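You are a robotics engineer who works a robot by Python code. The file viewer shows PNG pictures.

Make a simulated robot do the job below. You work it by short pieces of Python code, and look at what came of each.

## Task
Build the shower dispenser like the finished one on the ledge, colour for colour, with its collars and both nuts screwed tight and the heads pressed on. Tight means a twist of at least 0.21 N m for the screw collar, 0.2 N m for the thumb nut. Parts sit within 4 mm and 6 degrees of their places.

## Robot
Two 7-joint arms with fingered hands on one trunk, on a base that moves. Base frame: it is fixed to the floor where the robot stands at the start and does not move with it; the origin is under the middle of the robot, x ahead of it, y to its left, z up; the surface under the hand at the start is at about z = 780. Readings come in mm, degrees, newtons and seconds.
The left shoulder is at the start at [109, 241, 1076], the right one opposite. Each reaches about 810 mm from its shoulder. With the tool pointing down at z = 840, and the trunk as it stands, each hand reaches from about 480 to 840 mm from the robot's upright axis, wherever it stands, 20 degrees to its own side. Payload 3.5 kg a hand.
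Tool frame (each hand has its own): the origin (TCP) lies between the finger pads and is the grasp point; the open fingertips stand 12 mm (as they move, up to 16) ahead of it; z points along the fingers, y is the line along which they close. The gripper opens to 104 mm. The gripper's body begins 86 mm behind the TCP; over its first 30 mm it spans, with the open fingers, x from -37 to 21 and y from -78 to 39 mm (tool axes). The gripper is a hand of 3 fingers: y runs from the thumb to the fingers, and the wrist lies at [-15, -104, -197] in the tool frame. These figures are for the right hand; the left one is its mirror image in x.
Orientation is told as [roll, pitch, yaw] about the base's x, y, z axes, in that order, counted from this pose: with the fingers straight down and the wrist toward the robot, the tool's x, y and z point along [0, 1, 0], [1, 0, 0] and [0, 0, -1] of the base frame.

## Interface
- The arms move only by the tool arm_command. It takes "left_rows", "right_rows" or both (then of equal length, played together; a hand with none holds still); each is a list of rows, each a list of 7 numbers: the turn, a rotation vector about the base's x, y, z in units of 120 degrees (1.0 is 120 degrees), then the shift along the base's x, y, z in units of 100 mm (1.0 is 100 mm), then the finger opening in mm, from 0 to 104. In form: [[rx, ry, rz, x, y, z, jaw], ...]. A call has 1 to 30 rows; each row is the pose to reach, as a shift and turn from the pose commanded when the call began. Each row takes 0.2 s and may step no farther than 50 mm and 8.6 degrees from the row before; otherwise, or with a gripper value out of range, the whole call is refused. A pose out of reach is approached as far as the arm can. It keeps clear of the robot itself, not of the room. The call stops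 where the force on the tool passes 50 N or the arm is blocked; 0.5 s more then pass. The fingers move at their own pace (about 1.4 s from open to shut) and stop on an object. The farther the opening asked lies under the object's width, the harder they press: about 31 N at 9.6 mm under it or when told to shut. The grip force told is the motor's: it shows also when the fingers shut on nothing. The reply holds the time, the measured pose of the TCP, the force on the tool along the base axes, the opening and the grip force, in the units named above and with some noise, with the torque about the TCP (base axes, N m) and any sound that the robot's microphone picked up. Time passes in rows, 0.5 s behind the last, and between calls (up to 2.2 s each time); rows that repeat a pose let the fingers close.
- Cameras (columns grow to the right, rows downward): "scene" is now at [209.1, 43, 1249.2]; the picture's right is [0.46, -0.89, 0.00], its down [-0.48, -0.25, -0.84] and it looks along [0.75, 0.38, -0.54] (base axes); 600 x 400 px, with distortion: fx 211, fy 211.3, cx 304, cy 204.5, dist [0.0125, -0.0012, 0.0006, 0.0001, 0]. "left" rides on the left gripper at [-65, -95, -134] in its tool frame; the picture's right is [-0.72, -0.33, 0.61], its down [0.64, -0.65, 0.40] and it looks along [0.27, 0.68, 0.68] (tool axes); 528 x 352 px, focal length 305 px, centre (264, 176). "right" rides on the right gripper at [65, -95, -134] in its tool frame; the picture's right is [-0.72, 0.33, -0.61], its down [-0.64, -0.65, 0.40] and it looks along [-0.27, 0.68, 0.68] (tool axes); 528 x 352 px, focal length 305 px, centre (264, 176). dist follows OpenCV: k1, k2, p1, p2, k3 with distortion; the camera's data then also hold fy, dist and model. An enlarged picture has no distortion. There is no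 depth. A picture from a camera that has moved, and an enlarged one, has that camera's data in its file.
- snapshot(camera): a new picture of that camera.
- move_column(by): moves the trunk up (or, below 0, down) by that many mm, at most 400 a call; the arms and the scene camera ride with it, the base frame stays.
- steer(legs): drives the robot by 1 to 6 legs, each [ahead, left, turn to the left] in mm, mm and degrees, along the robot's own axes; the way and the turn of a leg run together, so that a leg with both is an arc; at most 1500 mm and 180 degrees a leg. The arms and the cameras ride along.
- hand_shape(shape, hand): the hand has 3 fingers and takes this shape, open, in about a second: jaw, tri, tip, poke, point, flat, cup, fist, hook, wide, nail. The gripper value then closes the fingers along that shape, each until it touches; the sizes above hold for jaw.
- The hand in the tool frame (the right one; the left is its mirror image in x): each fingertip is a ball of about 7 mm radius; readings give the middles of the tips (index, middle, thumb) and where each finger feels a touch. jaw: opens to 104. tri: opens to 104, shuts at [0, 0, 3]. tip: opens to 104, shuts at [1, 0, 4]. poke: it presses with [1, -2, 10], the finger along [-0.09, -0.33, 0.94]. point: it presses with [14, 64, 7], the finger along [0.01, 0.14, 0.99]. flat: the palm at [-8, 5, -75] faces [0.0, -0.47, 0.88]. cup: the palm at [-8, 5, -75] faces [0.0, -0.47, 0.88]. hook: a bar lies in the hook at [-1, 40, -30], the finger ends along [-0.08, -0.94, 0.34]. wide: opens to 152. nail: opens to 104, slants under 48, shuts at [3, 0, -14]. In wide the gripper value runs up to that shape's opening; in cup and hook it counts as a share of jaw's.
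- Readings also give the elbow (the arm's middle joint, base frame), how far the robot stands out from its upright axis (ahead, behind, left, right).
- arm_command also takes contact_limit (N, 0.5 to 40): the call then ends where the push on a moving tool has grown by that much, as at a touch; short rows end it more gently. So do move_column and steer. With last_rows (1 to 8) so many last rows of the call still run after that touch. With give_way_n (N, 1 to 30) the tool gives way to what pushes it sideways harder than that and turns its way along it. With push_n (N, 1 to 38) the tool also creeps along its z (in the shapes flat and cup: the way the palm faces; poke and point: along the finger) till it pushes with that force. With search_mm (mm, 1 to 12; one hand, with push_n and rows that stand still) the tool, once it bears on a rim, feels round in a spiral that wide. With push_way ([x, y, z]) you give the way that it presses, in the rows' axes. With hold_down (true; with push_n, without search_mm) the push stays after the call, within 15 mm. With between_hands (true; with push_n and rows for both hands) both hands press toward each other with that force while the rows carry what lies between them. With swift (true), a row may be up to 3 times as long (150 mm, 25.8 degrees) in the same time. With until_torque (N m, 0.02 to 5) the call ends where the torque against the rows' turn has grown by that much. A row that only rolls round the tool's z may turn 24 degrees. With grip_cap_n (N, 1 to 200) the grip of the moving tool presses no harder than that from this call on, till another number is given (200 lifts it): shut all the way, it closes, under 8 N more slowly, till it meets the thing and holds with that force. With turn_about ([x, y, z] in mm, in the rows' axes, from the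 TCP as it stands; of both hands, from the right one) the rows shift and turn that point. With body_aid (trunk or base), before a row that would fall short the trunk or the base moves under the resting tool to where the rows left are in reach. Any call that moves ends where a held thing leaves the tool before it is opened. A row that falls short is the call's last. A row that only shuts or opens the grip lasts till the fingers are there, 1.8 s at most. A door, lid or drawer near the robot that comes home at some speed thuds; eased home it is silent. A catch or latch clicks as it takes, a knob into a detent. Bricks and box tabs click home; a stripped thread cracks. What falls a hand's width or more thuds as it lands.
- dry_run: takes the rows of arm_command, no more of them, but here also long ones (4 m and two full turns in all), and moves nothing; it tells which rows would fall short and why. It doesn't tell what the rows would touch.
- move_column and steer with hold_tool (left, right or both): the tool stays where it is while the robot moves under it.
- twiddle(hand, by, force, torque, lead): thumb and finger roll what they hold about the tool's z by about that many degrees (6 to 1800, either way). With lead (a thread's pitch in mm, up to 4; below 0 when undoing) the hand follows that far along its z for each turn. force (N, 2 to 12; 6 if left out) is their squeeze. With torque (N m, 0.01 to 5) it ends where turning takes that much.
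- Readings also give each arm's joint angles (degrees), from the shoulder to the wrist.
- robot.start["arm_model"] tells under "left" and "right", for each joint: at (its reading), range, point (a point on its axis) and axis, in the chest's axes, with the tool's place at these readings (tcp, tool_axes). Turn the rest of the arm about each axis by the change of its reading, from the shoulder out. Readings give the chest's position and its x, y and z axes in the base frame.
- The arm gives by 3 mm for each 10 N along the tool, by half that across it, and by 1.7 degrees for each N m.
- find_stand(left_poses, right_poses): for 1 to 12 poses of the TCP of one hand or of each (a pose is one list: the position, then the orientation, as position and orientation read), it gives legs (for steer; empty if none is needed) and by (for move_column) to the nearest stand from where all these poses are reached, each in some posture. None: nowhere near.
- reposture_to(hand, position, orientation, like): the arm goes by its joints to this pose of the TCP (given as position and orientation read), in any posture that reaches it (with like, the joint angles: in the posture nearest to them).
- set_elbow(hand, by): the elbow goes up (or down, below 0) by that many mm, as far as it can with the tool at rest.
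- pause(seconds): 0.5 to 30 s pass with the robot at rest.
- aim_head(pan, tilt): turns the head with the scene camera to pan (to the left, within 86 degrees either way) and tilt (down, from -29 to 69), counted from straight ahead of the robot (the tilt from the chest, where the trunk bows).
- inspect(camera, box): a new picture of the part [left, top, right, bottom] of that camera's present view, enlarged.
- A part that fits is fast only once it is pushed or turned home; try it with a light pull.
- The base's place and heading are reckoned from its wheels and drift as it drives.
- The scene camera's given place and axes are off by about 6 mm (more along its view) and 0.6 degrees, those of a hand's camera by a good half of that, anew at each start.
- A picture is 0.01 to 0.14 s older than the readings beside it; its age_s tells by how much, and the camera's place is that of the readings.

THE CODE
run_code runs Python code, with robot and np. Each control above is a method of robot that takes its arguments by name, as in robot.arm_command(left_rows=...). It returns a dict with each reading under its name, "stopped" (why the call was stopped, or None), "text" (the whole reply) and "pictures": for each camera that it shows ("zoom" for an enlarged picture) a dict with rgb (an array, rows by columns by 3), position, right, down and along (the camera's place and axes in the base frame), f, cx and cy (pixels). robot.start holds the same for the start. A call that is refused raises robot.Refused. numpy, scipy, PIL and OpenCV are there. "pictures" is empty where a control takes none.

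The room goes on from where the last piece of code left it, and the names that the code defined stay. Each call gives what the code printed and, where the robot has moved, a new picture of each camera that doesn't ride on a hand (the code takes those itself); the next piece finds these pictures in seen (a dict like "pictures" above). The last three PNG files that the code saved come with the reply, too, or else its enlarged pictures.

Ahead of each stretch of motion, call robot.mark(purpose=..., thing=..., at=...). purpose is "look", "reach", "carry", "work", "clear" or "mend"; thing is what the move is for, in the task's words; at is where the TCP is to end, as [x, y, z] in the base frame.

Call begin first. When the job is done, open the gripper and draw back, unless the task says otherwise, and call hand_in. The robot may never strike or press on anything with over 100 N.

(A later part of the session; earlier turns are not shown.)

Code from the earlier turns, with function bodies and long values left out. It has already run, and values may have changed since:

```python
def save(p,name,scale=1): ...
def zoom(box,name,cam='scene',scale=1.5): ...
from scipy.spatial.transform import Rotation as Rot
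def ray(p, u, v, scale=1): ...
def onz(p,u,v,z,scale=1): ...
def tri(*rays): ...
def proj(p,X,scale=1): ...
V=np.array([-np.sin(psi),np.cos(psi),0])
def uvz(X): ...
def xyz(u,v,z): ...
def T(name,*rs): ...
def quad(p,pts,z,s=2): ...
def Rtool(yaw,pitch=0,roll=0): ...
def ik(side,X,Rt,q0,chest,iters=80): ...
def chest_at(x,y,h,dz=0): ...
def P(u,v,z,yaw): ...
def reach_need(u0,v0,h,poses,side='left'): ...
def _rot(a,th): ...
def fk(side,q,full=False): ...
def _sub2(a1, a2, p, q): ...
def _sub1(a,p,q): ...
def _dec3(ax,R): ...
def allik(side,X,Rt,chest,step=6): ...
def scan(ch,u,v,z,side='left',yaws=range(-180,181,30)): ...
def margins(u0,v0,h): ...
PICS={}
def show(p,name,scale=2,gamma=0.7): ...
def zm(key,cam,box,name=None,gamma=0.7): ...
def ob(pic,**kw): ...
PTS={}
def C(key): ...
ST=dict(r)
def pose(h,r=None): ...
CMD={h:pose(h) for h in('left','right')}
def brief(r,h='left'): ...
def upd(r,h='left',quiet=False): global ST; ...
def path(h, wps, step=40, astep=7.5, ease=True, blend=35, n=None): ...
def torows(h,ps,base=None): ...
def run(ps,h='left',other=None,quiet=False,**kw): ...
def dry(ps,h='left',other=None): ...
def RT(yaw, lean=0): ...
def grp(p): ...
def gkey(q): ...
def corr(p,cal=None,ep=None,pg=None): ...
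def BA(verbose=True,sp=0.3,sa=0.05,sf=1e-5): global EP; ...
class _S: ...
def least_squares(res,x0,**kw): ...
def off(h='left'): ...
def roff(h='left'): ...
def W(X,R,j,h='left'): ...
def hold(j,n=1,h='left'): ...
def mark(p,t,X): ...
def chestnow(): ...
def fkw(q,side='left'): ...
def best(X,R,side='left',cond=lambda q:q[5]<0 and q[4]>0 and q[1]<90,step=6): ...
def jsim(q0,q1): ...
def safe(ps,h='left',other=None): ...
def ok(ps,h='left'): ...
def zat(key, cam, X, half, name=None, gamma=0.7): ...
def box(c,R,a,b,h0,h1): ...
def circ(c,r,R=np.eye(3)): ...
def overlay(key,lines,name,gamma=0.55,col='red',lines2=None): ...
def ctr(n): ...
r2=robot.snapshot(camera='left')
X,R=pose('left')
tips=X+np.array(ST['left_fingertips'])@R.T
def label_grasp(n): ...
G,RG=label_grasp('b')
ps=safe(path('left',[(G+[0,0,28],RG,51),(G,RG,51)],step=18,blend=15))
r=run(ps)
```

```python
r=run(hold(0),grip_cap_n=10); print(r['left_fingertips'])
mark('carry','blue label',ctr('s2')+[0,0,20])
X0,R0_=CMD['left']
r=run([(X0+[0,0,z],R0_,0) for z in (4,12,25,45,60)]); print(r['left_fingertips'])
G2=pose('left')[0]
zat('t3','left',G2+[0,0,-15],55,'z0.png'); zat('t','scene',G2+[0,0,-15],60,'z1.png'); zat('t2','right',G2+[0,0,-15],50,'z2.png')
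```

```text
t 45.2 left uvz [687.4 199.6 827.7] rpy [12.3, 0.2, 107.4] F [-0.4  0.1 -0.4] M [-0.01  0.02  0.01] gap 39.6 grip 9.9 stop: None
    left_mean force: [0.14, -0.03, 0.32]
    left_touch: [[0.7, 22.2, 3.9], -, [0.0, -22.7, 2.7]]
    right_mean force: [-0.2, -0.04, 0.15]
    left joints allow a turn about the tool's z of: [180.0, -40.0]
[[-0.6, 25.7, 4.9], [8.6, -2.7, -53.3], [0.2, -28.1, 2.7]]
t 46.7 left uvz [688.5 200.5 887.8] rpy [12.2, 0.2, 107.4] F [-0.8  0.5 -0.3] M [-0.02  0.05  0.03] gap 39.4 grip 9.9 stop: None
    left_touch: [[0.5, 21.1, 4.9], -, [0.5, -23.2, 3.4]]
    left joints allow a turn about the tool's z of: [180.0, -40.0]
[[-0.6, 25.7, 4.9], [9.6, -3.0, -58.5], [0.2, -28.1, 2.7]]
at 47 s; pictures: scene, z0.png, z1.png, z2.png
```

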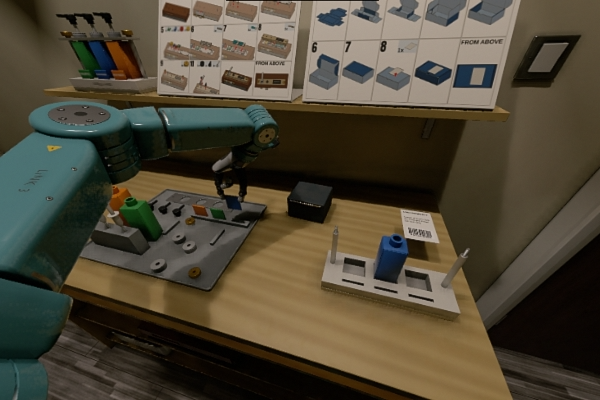

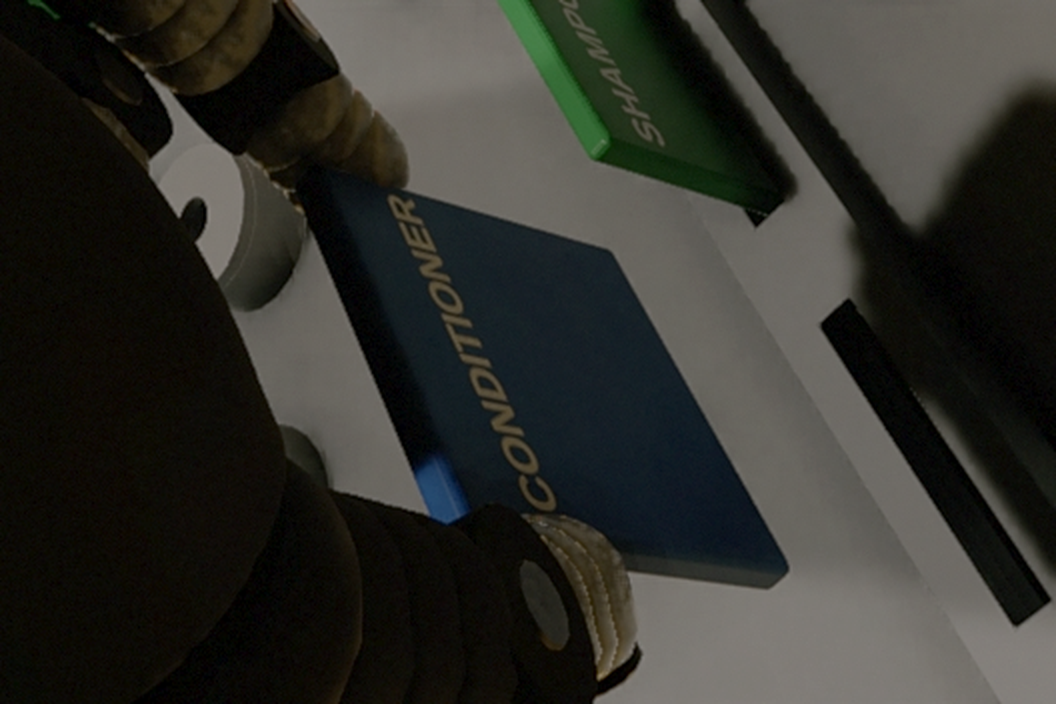

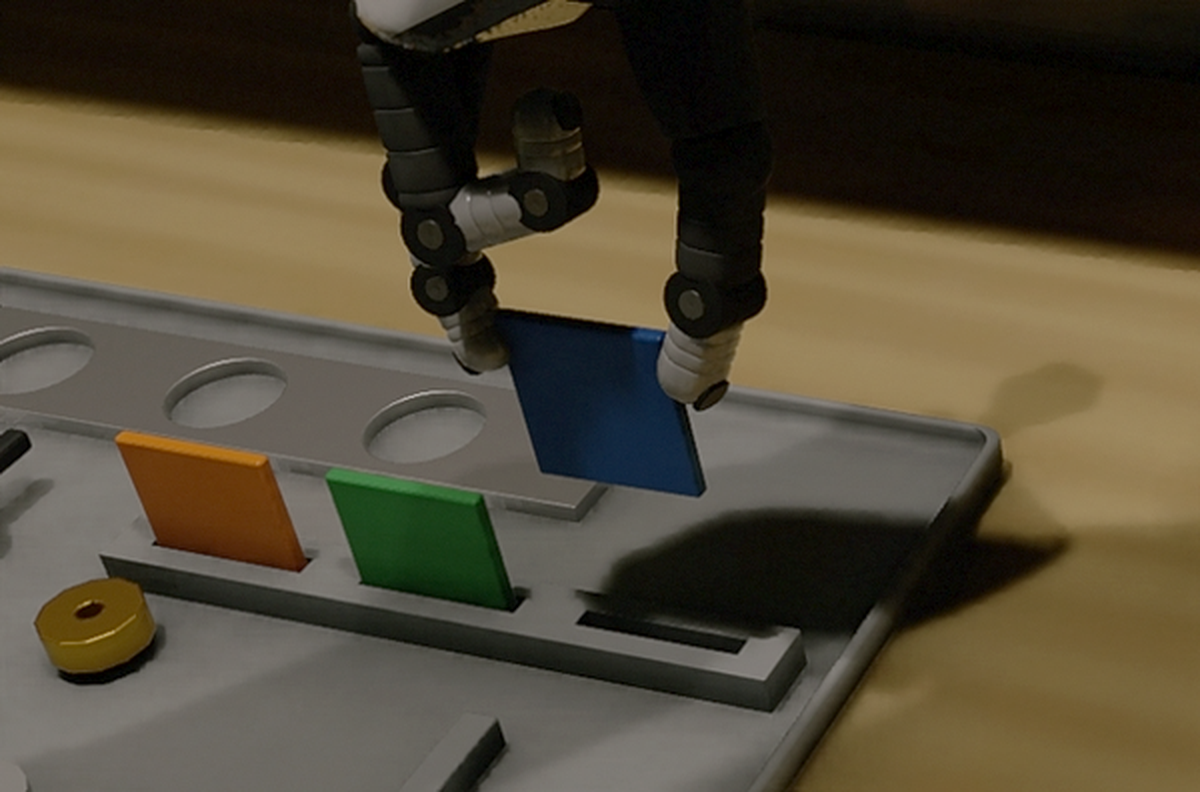

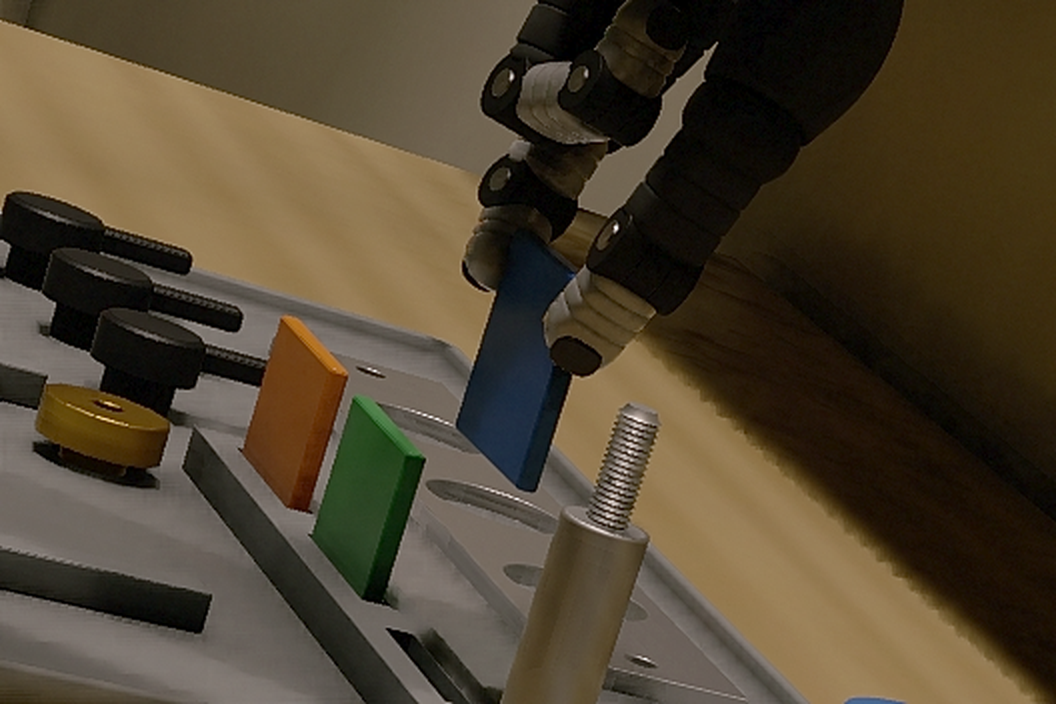

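```python
def Rz(a): return Rot.from_euler('z',a,degrees=True).as_matrix()
BAX=np.degrees(np.arctan2(*(uvz(ctr('p1')-ctr('p3'))[[1,0]])))-90; print('base axis',BAX)
def label_carry(slot,lift=None):
    RP=Rz(BAX)@RT(-90,-12); S=ctr(slot); A=S+[0,0,8+38]-RP@np.array([0,-0.6,3.6]); a=uvz(A)
    wps=([lift] if lift else [])+[(xyz(650,130,935),RT(62,9),0),(xyz(545,-60,935),RT(-30,-5),0),(xyz(535,a[1]+12,910),RT(-85,-12),0),(A+[0,0,14],RP,0),(A,RP,0)]
    return path('left',wps,step=44,astep=8.0,blend=25),A,RP
ps,A,RP=label_carry('s2'); print(len(ps)); safe(ps)
r=run(ps); print(r['left_joint angles'],uvz(pose('left')[0]-A))
S=ctr('s2')
zat('t3','left',S+[0,0,15],55,'z0.png',0.55); zat('t','scene',S+[0,0,15],60,'z1.png',0.55); zat('t2','right',S+[0,0,15],50,'z2.png',0.55)
```

```text
base axis 0.6784822053431157
26
t 52.4 left uvz [ 557.5 -228.8  863.8] rpy [12.0, 0.1, -73.0] F [-0.4  0.3 -0.3] M [0.01 0.01 0.02] gap 39.3 grip 9.8 stop: None
    left_touch: [[-0.1, 22.2, 4.4], -, [-0.6, -22.9, 2.7]]
    left joints allow a turn about the tool's z of: [170.0, -150.0]
[120.3, 32.3, -109.1, 112.3, 81.2, -39.2, 7.4] [-0.55 -0.54 -3.05]
at 52 s; pictures: scene, z0.png, z1.png, z2.png
```

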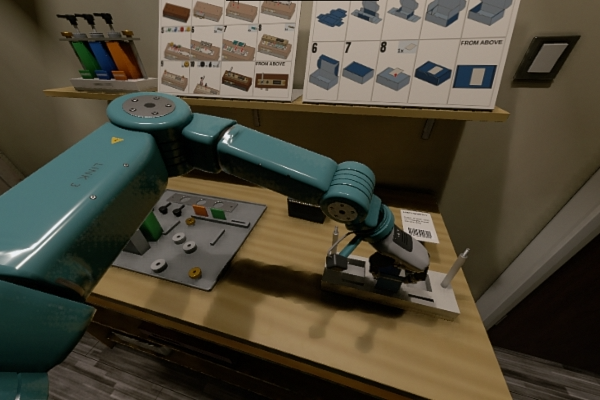

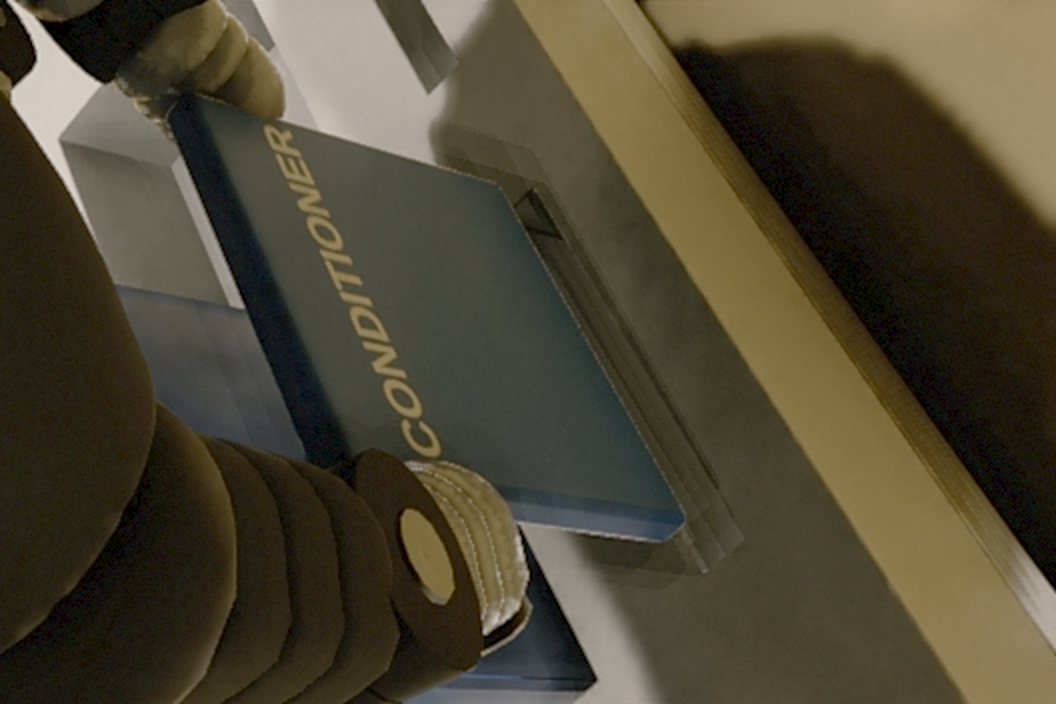

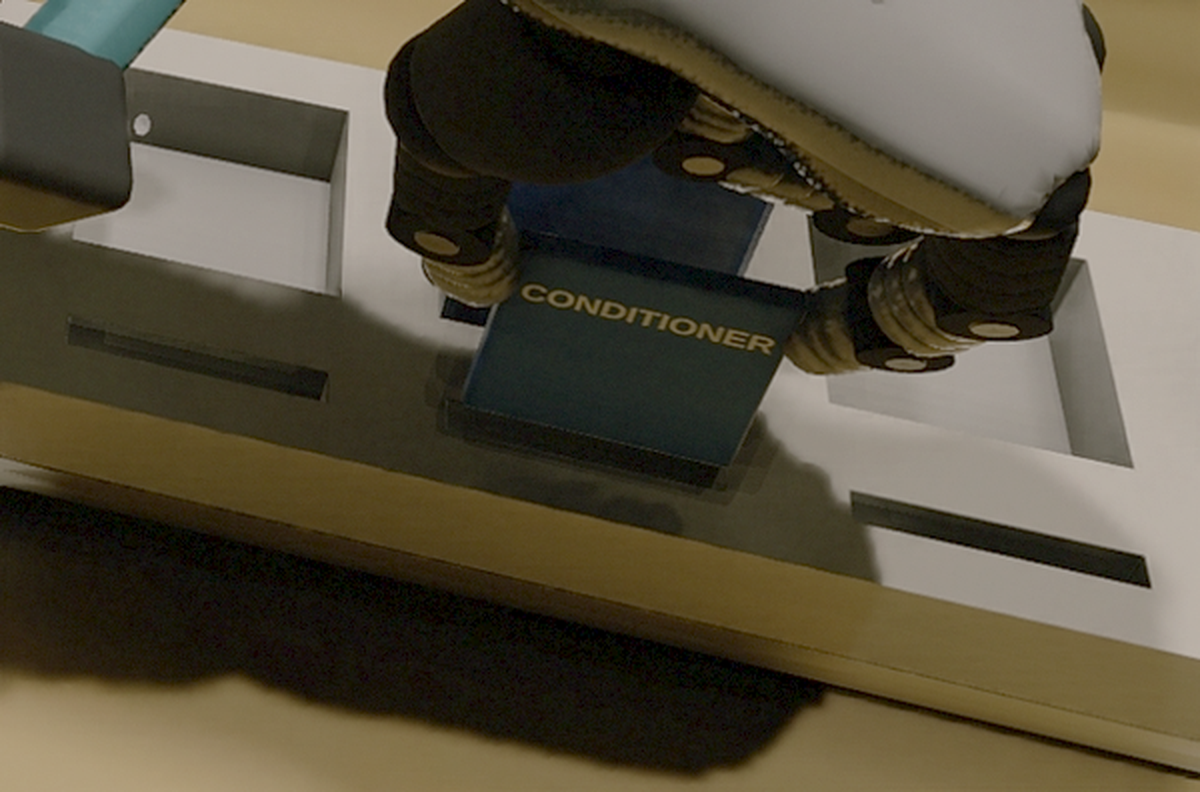

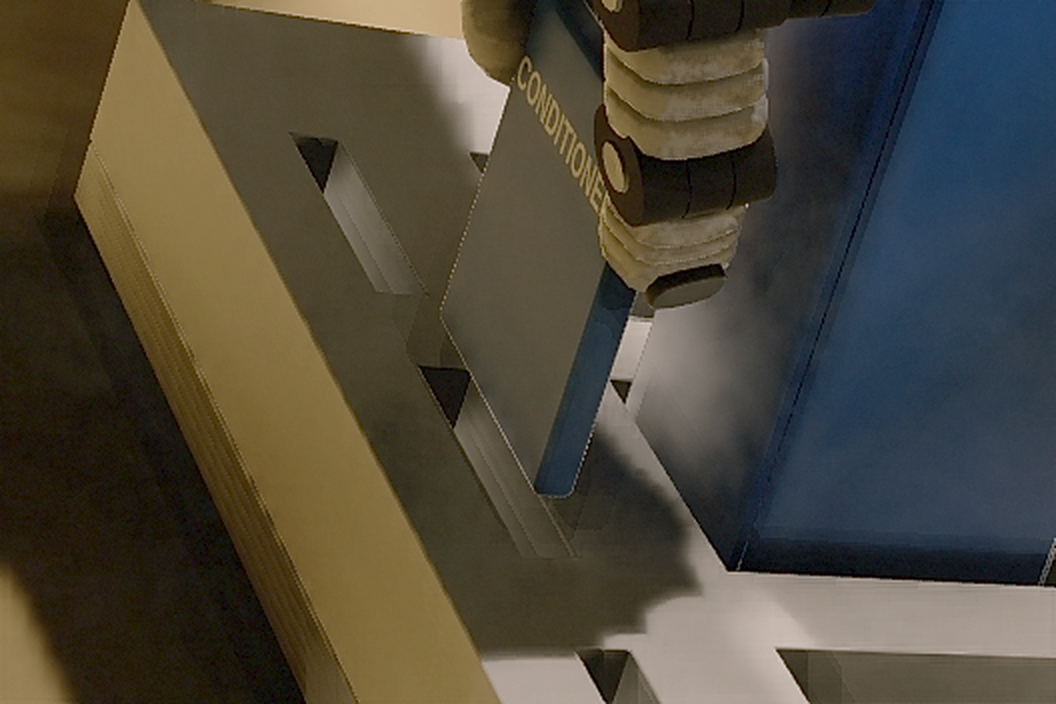

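```python
def tr(name,**kw):
    X,e=tri(*[ray(C(k),*v,2) for k,v in kw.items()]); print(name,uvz(X),e); return X
a=tr('lab FL',t3=(686,522),t=(465,405),t2=(441,316))
b=tr('lab FR',t3=(500,185),t=(727,467),t2=(535,491))
print('lab back',uvz(onz(C('t3'),665,542,a[2],2)),uvz(onz(C('t2'),572,495,b[2],2)))
c=tr('slot FL',t3=(744,537),t=(446,425),t2=(417,365))
d=tr('slot FR',t3=(535,187),t=(718,487),t2=(522,556))
e=tr('slot TL',t3=(706,573),t=(446,399),t2=(469,369))
print([uvz(PTS['s2'+k]) for k in('FL','FR','TL','TR')])
```

```text
lab FL [ 555.8  -206.01  825.6 ] [0.2, 0.3, 0.0]
lab FR [ 555.8  -249.79  825.21] [0.2, 0.2, 0.1]
lab back [ 559.21 -205.97  825.6 ] [ 559.88 -250.19  825.21]
slot FL [ 555.55 -204.37  817.82] [0.3, 0.5, 0.2]
slot FR [ 556.32 -250.93  817.39] [0.9, 1.0, 0.4]
slot TL [ 561.39 -204.2   817.61] [0.2, 0.2, 0.1]
[array([ 555.49, -204.3 ,  817.36]), array([ 556.18, -251.08,  817.32]), array([ 561.41, -204.24,  817.34]), array([ 562.08, -250.85,  817.29])]
at 52 s; pictures: none, as the robot has not moved
```

```python
def insert(d,dyaw,depth,first=5,step=5,lim=3,jaw=0,**kw):
    X0,R0_=CMD['left']; R=Rz(dyaw)@R0_; D=xyz(d[0],d[1],0)
    zs=[first*0.4,first]+list(np.arange(first+step,depth+step-1e-6,step))
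    return run([(X0+D+[0,0,-min(z,depth)],R,jaw) for z in zs],contact_limit=lim,**kw)
r=insert((1.0,0.2),0.6,36)
zat('t','scene',S+[0,0,15],60,'z1.png',0.55); zat('t2','right',S+[0,0,15],50,'z2.png',0.55)
```

```text
t 54.8 left uvz [ 559.1 -227.8  834.1] rpy [12.0, -0.1, -72.3] F [ 0.3 -0.1  0.9] M [-0.04  0.    0.02] gap 39.3 grip 9.7 stop: stopped in row 9 (left hand): the force on the tool changed by as much as was asked; the commanded pose now lies on the row's line, as far along as the tool got
    left_touch: [[-1.0, 22.1, 3.6], -, [-0.4, -23.3, 3.5]]
    left joints allow a turn about the tool's z of: [180.0, -150.0]
    stopped in row 9 (left hand): the force on the tool changed by as much as was asked; the commanded pose now lies on the row's line, as far along as the tool got
at 55 s; pictures: scene, z1.png, z2.png
```

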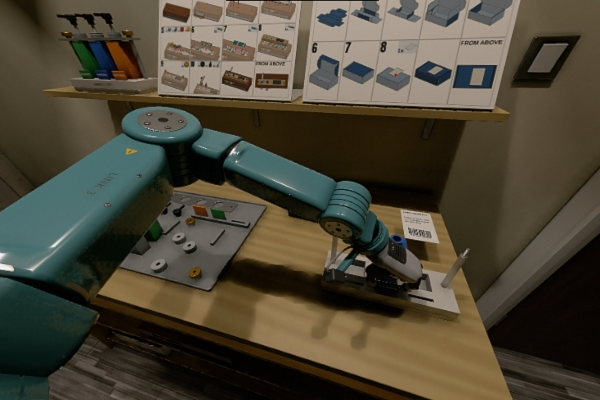

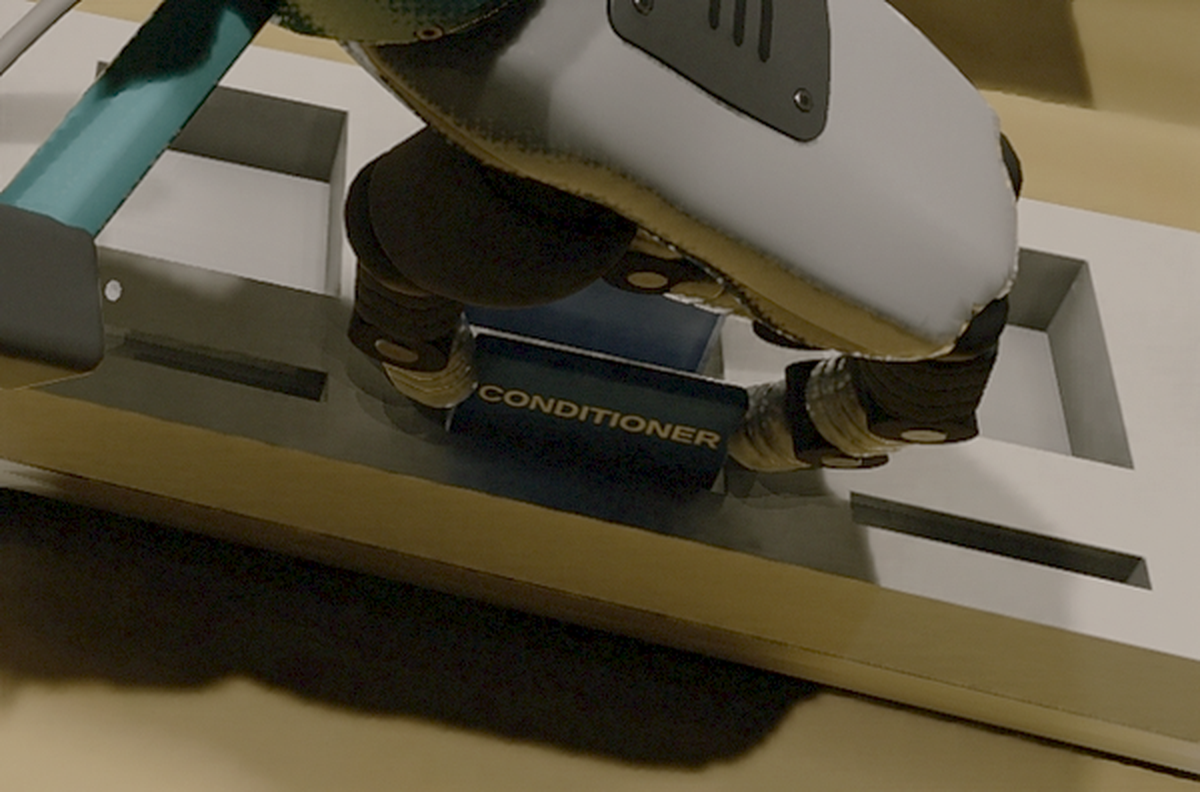

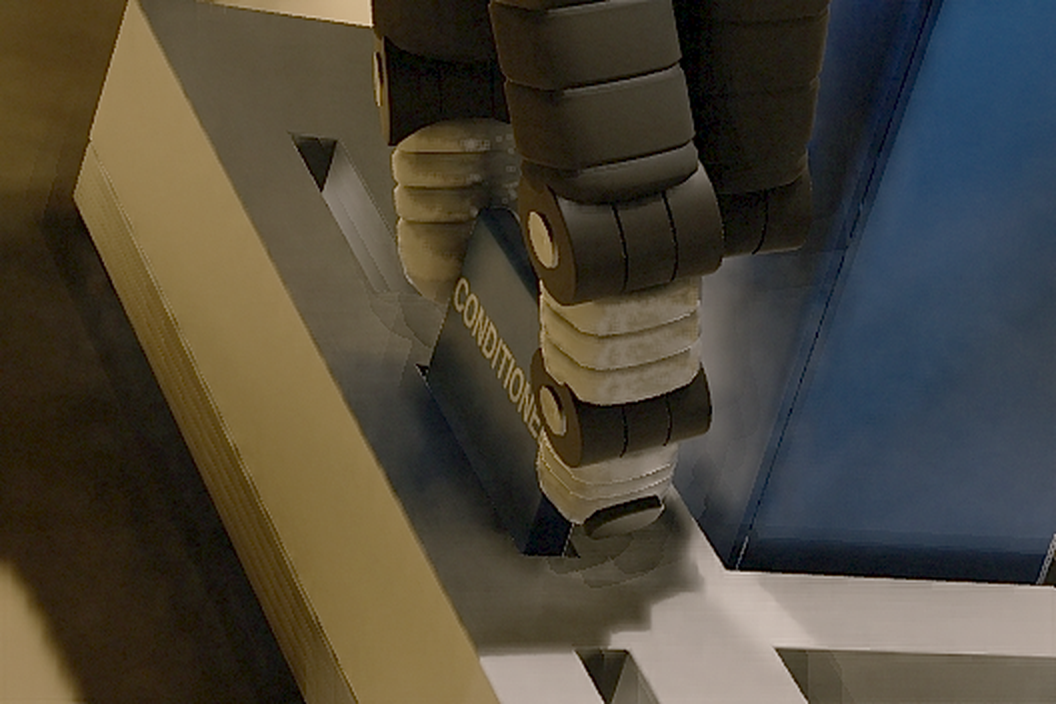

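```python
def label_fetch(n,name,dv=0):
    X0,R0_=CMD['left']; a=uvz(X0)
    mark('clear',name[0]+' label',X0+[0,0,45])
    run([(X0,R0_,50),(X0,R0_,50),(X0+[0,0,6],R0_,50),(X0+[0,0,22],R0_,51)],quiet=True)
    G,RG=label_grasp(n); G=G+V*dv+[0,0,1]; g=uvz(G)
    ps=safe(path('left',[(xyz(540,a[1]+5,915),RT(-85,-12),52),(xyz(545,-60,950),RT(-30,-5),52),(xyz(660,g[1]-50,925),RT(68,10),52),(G+[0,0,42],RG,50),(G+[0,0,24],RG,50)],step=45,astep=8.1,blend=25))
    mark('reach',name[1]+' label',G)
    r=run(ps); print(r['left_joint angles'],uvz(pose('left')[0]-G))
    return G,RG
G,RG=label_fetch('g',('blue','green'),-0.6)
zat('t3','left',G,60,'z0.png'); zat('t','scene',G,60,'z1.png')
for k in('t3','t'): print(proj(C(k),[PTS['lgL'],PTS['lgR']],2))
```

```text
t 62.6 left uvz [687.3 264.9 851.4] rpy [12.3, 0.0, 107.0] F [ 0.1 -0.   0.6] M [-0.01  0.01 -0.02] gap 50.6 grip 0.0 stop: None
    left joints allow a turn about the tool's z of: [160.0, -40.0]
[121.4, 55.9, -119.3, 72.3, 75.7, -104.8, 112.8] [-0.02  1.41 21.88]
[[425.9  206.24]
 [583.74 522.88]]
[[516.31 371.87]
 [668.66 396.15]]
at 63 s; pictures: scene, z0.png, z1.png
```

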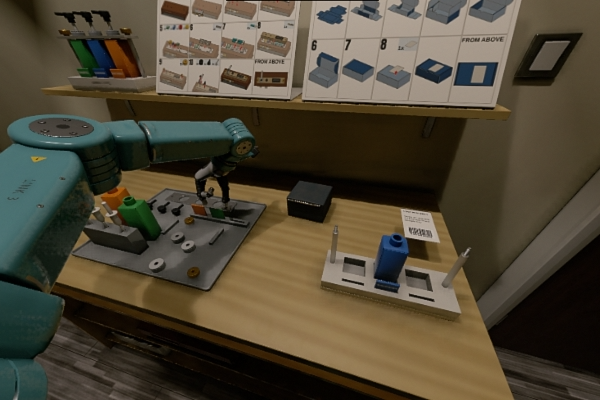

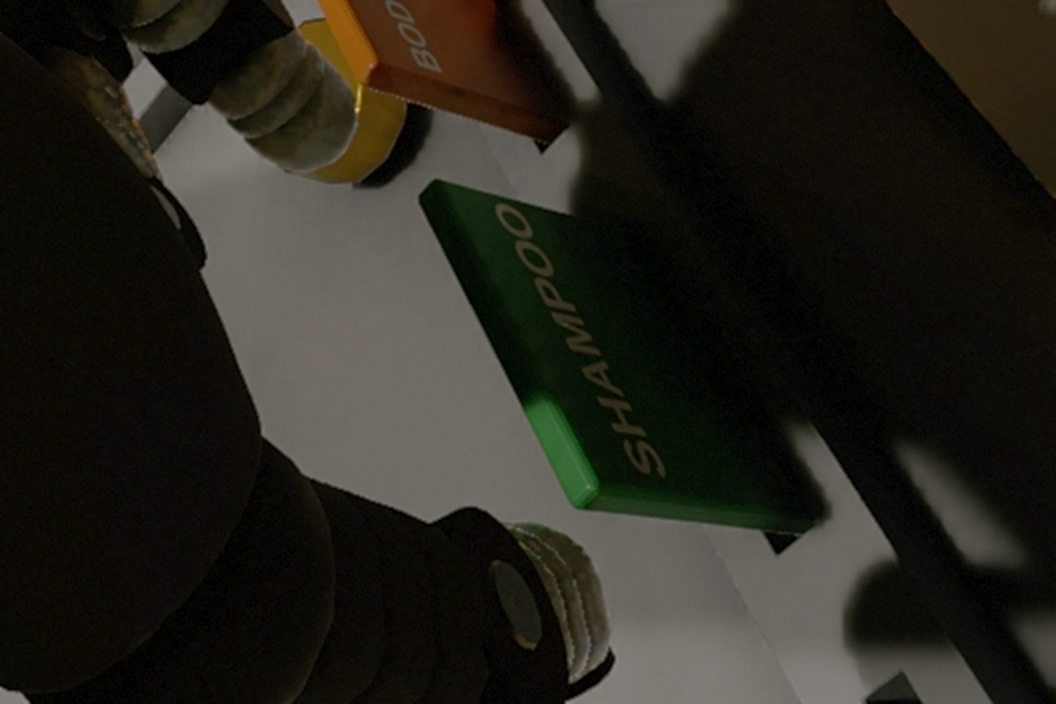

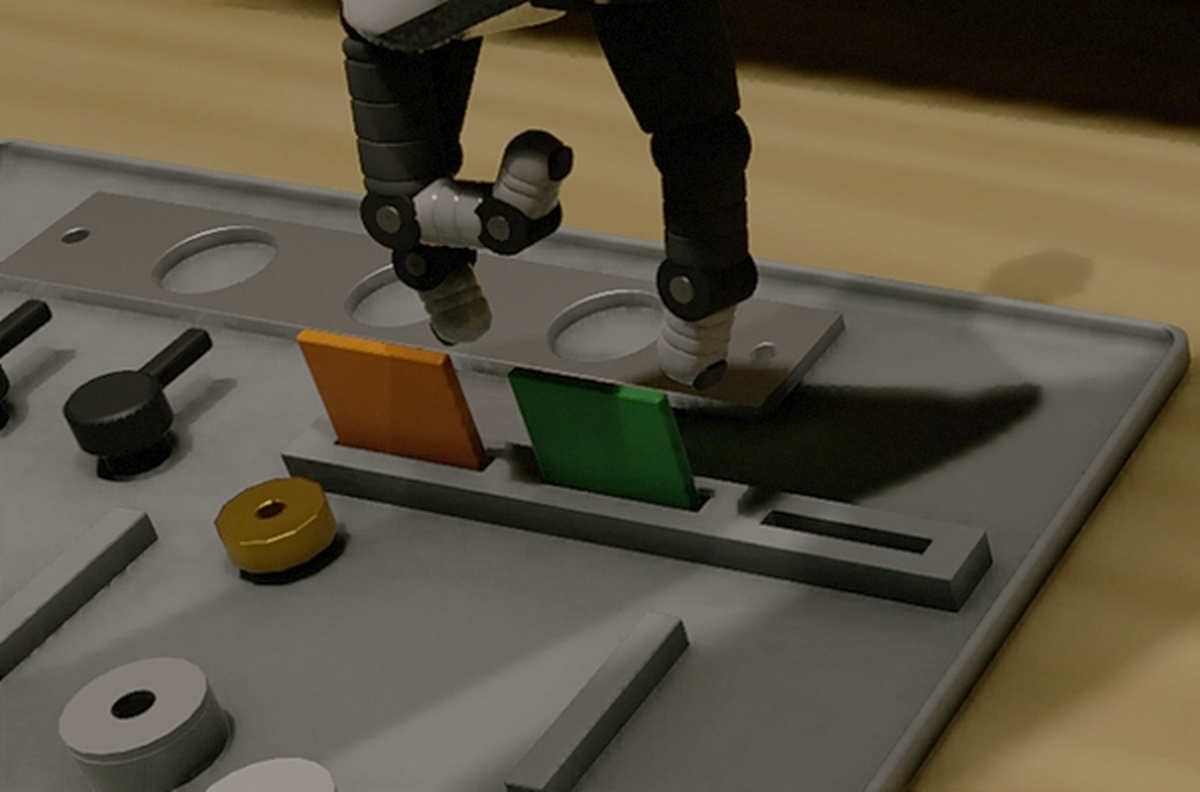

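```python
a=tr('L',t3=(430,190),t=(513,372)); b=tr('R',t3=(586,497),t=(661,394))
def label_take(G,RG,name,slot):
    X0,R0_=CMD['left']
    r=run([(X0+(G-X0)*np.array([f,f,g]),RG,50) for f,g in((0.7,0.25),(1,0.65),(1,0.92),(1,1))]); print(uvz(pose('left')[0]-G))
    r=run(hold(0),grip_cap_n=10); print(r['left_fingertips'])
    assert 36<r['left_finger_gap']<43
    mark('carry',name+' label',ctr(slot)+[0,0,17])
    run([(G+[0,0,z],RG,0) for z in (4,13,28)],quiet=True)
    ps,A,RP=label_carry(slot,(G+[0,0,72],RG,0)); print(len(ps)); safe(ps)
    r=run(ps); print(r['left_joint angles'],uvz(pose('left')[0]-A))
    S=ctr(slot)
    zat('t3','left',S+[0,0,15],55,'z0.png',0.5); zat('t','scene',S+[0,0,15],60,'z1.png',0.5); zat('t2','right',S+[0,0,15],50,'z2.png',0.5)
G2=G.copy(); dv=uvz((a+b)/2-(PTS['lgL']+PTS['lgR'])/2); print(dv)
G2=G+V*(dv[1]-0.3)
label_take(G2,RG,'green','s1')
```

```text
L [687.13 287.75 832.39] [0.1, 0.1]
R [687.86 243.84 833.4 ] [0.3, 0.3]
[ 0.95  2.36 -0.95]
t 63.8 left uvz [687.1 266.4 829. ] rpy [12.2, -0.1, 106.9] F [ 0.5 -0.6  1.6] M [-0.   -0.01  0.02] gap 50.0 grip 0.0 stop: None
    left_touch: [[-0.6, 42.7, -5.6], -, -]
    left joints allow a turn about the tool's z of: [160.0, -40.0]
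[-0.2   0.86 -0.52]
t 64.7 left uvz [687.1 266.7 829. ] rpy [12.3, 0.1, 106.9] F [-0.6  0.6 -0.4] M [-0.03 -0.01 -0.01] gap 39.4 grip 10.1 stop: None
    left_mean force: [0.05, -0.24, -0.1]
    left_touch: [[-0.5, 21.4, 3.9], -, [0.1, -22.5, 3.1]]
    right_mean force: [0.13, -0.1, 0.03]
    left joints allow a turn about the tool's z of: [160.0, -40.0]
[[-0.6, 25.6, 4.2], [9.3, -3.3, -49.6], [-0.2, -29.0, 3.3]]
26
t 68.6 left uvz [605.7  47.7 935.2] rpy [4.1, 1.5, 38.9] F [ 0.5 -0.3  0. ] M [-0.    0.02  0.  ] gap 18.4 grip 0.1 stop: stopped in row 12 (left hand): the held thing left the tool; the commanded pose is now the measured one
    left joints allow a turn about the tool's z of: [240.0, -100.0]
    heard: thud
    stopped in row 12 (left hand): the held thing left the tool; the commanded pose is now the measured one
[135.9, 60.0, -110.8, 127.2, 71.6, -96.3, 98.7] [ 48.46 208.21  68.33]
at 69 s; pictures: scene, z0.png, z1.png, z2.png
```

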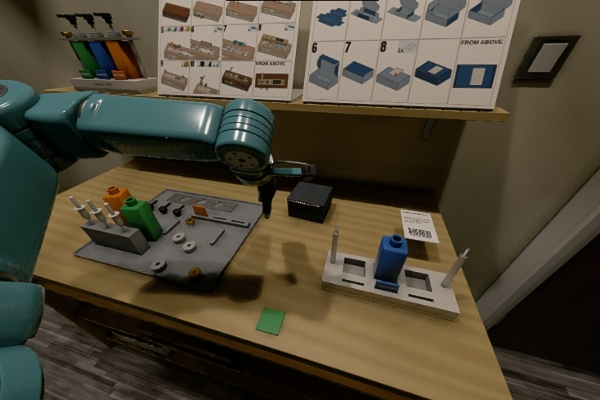

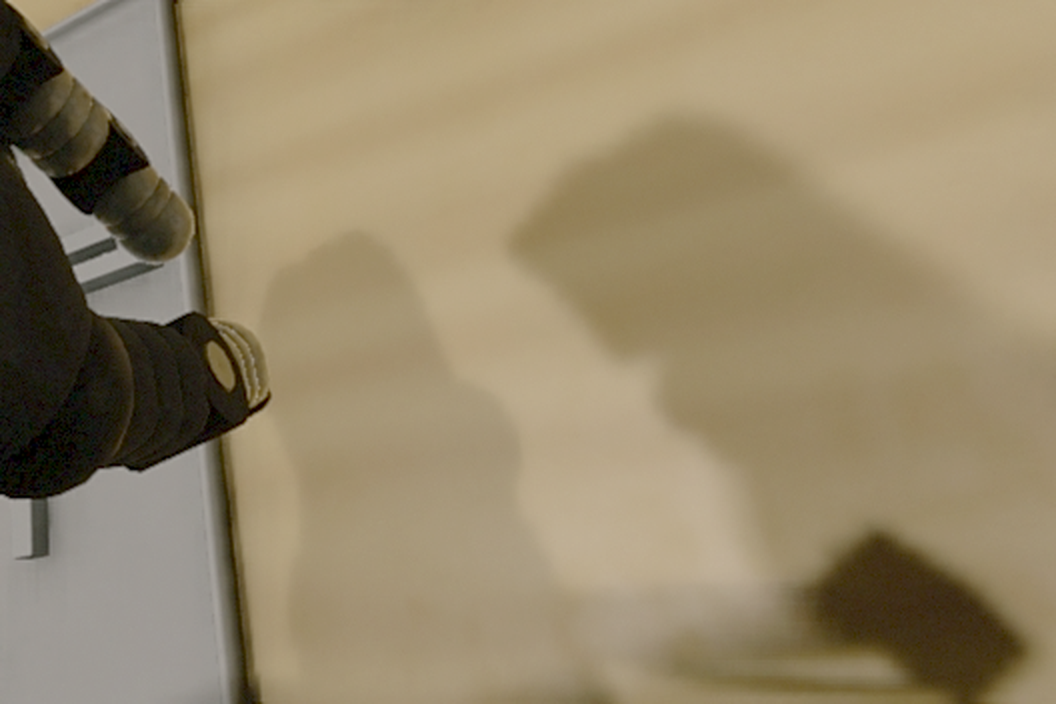

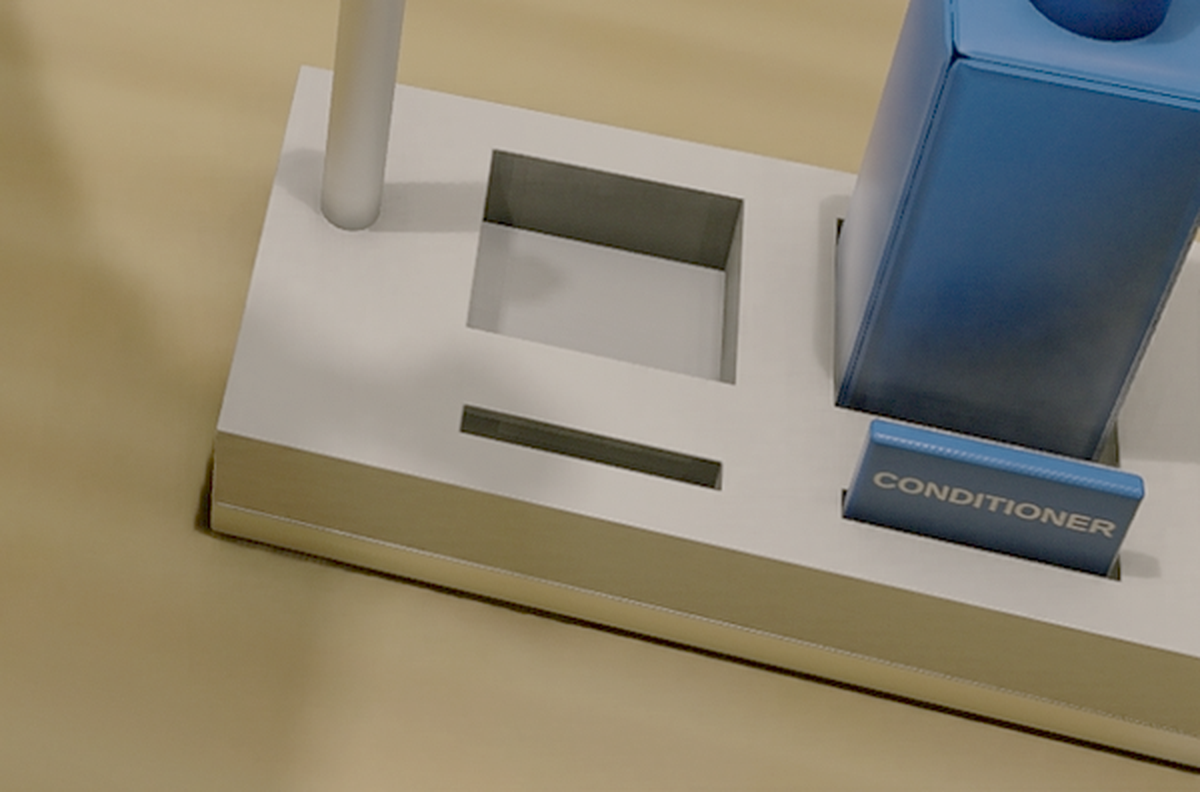

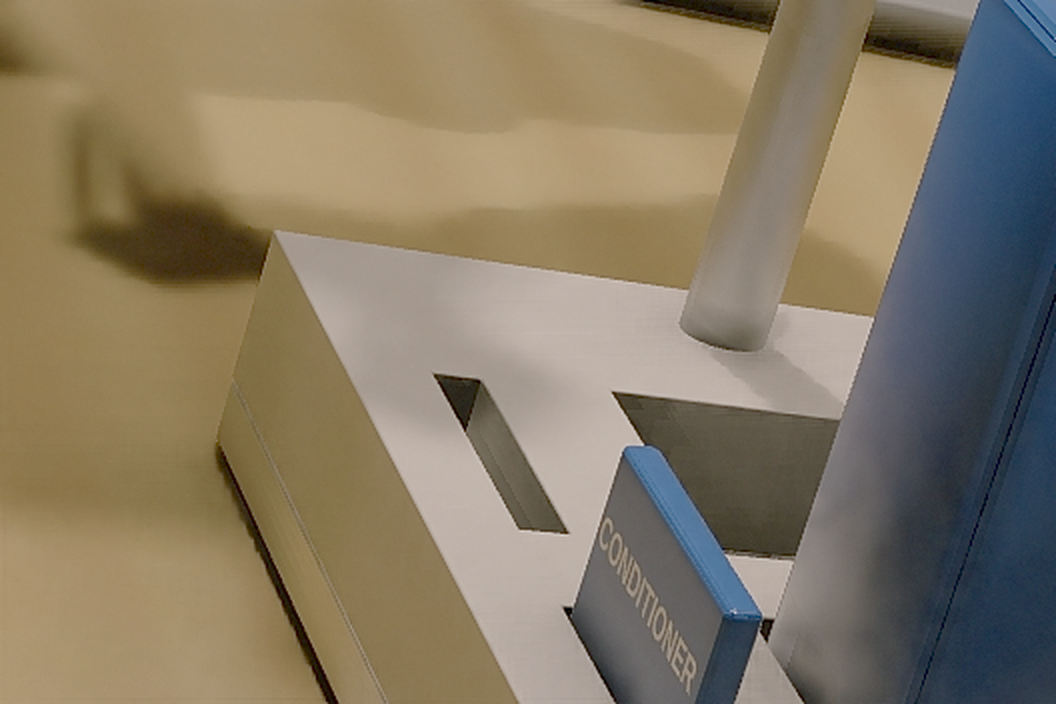

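```python
PICS['S3']=dict(seen['scene'],cam='scene',epoch=1)
g=onz(C('S3'),270,321,786); print(uvz(g))
zat('t','scene',g,60,'z0.png',0.6); zat('t3','left',g,70,'z1.png',0.6); zm('t2','right',None,'z2.png')
print(proj(C('t2'),g,2)); print([uvz(onz(C('S3'),*a,783)) for a in[(200,331),(300,374)]])
```

```text
[446.74  -9.32 786.  ]
[[-50.55 275.75]]
[array([394.  , 116.93, 783.  ]), array([382.2 , -92.02, 783.  ])]
at 69 s; pictures: z0.png, z1.png, z2.png
```

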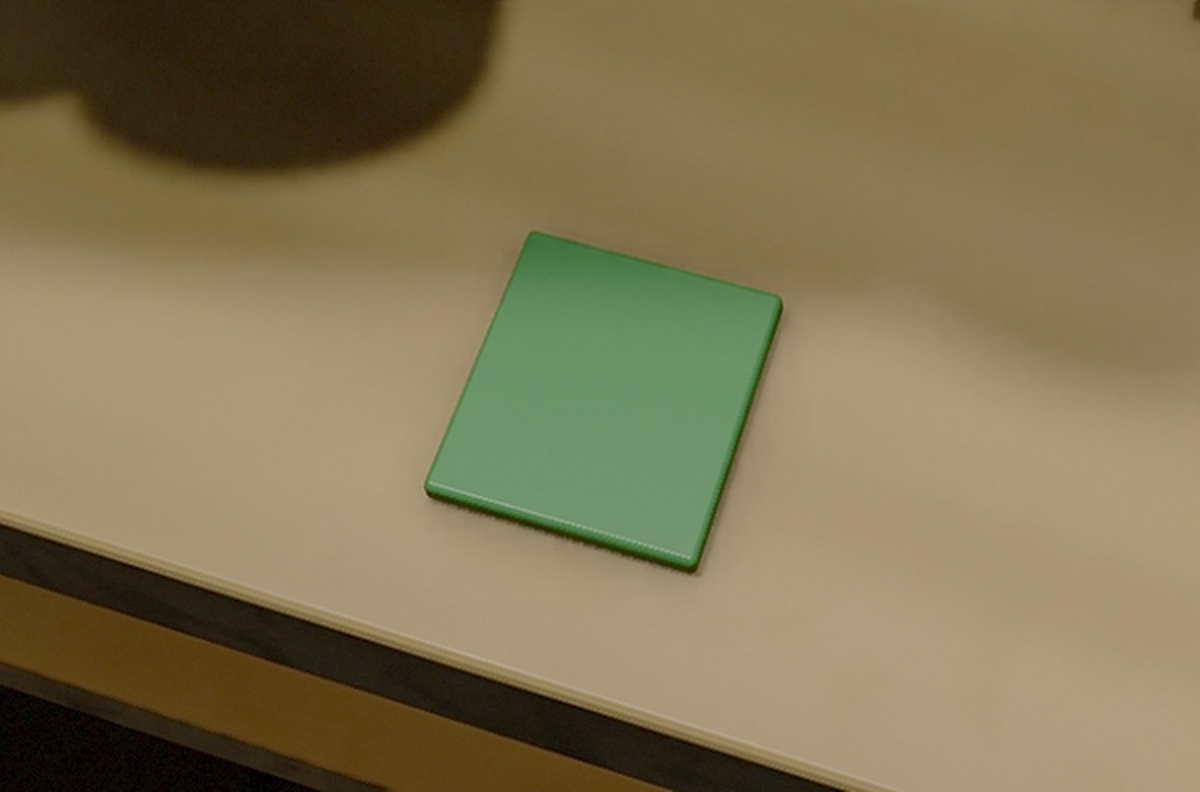

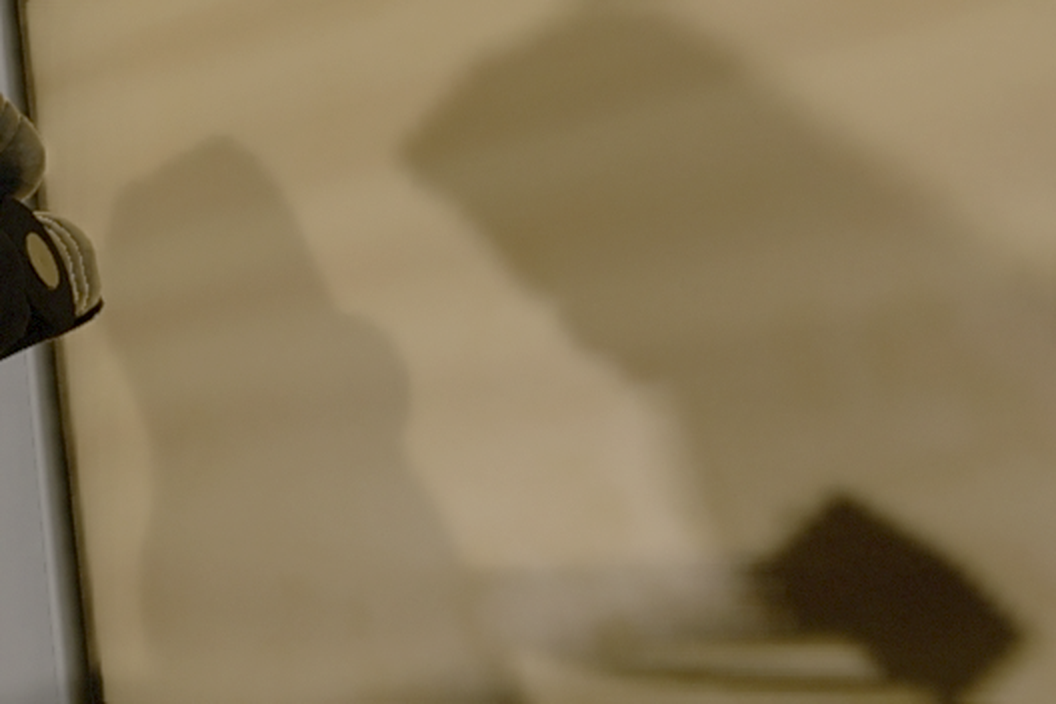

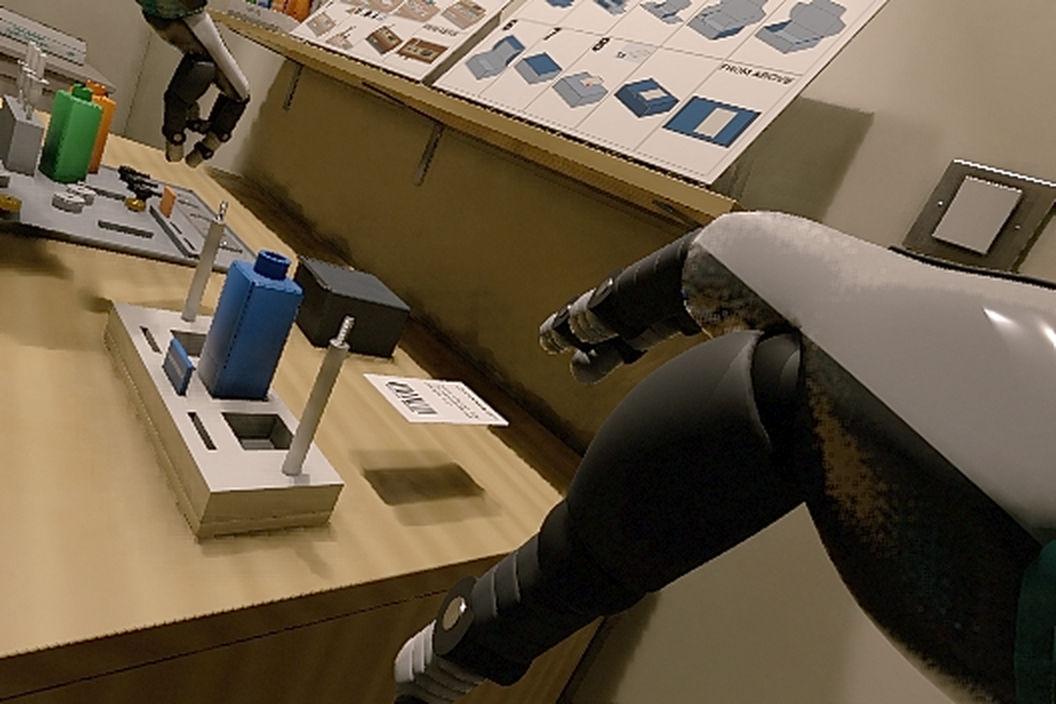

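```python
PICS['gl']=PICS['t']
# table height from the base's foot and the tray
print(T('base foot',ray(C('s1'),1026,762,2),ray(C('r3'),380,686,2)))
quad(C('gl'),[(531,231),(783,295),(696,566),(426,486)],787.5)
print(uvz(onz(C('gl'),0,522,783.5,2)),uvz(onz(C('gl'),870,790,783.5,2)))
for side in('left','right'):
  for y in range(-180,180,30):
    b=best(xyz(447,-9,790),RT(y),side,cond=lambda q:q[5]<0 and q[4]>0 and q[1]<90)
    if b: print(side,y,b[0].round(),b[1].min().round(),b[2].round())
```

```text
base foot [ 626.43 -195.08  783.5 ] [ 546.5  -363.06  783.5 ] [0.2, 0.2]
[ 626.43 -195.08  783.5 ]
   [469.24  13.41 787.5 ] len 47.0 ang -88.3
   [470.64 -33.54 787.5 ] len 44.4 ang -178.3
   [426.31 -34.85 787.5 ] len 47.1 ang 90.9
   [425.57  12.28 787.5 ] len 43.7 ang 1.5
[403.01  78.6  783.5 ] [405.75 -70.83 783.5 ]
left -180 [ 101.   51. -101.  116.  118.  -87. -105.] 28.0 [ 390.  362. 1047.]
left -150 [ 66.  59. -59. 120. 108. -89. -79.] 24.0 [326. 387. 967.]
left -120 [ 35.  57. -24. 129.  96. -87. -54.] 15.0 [263. 387. 914.]
left -90 [ 16.  59.  -8. 139.  81. -76. -27.] 5.0 [211. 395. 911.]
left 60 [ 140.    6. -143.  141.   89.  -70. -169.] 3.0 [ 448.  160. 1223.]
left 90 [ 116.   28. -119.  130.   97.  -99. -156.] 14.0 [ 460.  265. 1108.]
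left 120 [ 121.   29. -125.  121.  113.  -89. -144.] 22.0 [ 453.  271. 1128.]
left 150 [ 117.   38. -121.  116.  120.  -86. -128.] 26.0 [ 433.  311. 1107.]
right 30 [ 79. -15. -89. 100.  32. -86.  65.] 8.0 [ 456. -232.  942.]
right 60 [ 87.  -8. -91.  98.  52. -63.  36.] 15.0 [ 481. -261.  976.]
right 90 [ 90.  -9. -90.  87.  81. -55. -11.] 14.0 [ 485. -259.  989.]
right 120 [ 92. -17. -91.  68. 107. -65. -57.] 6.0 [ 474. -220. 1003.]
at 69 s; pictures: none, as the robot has not moved
```

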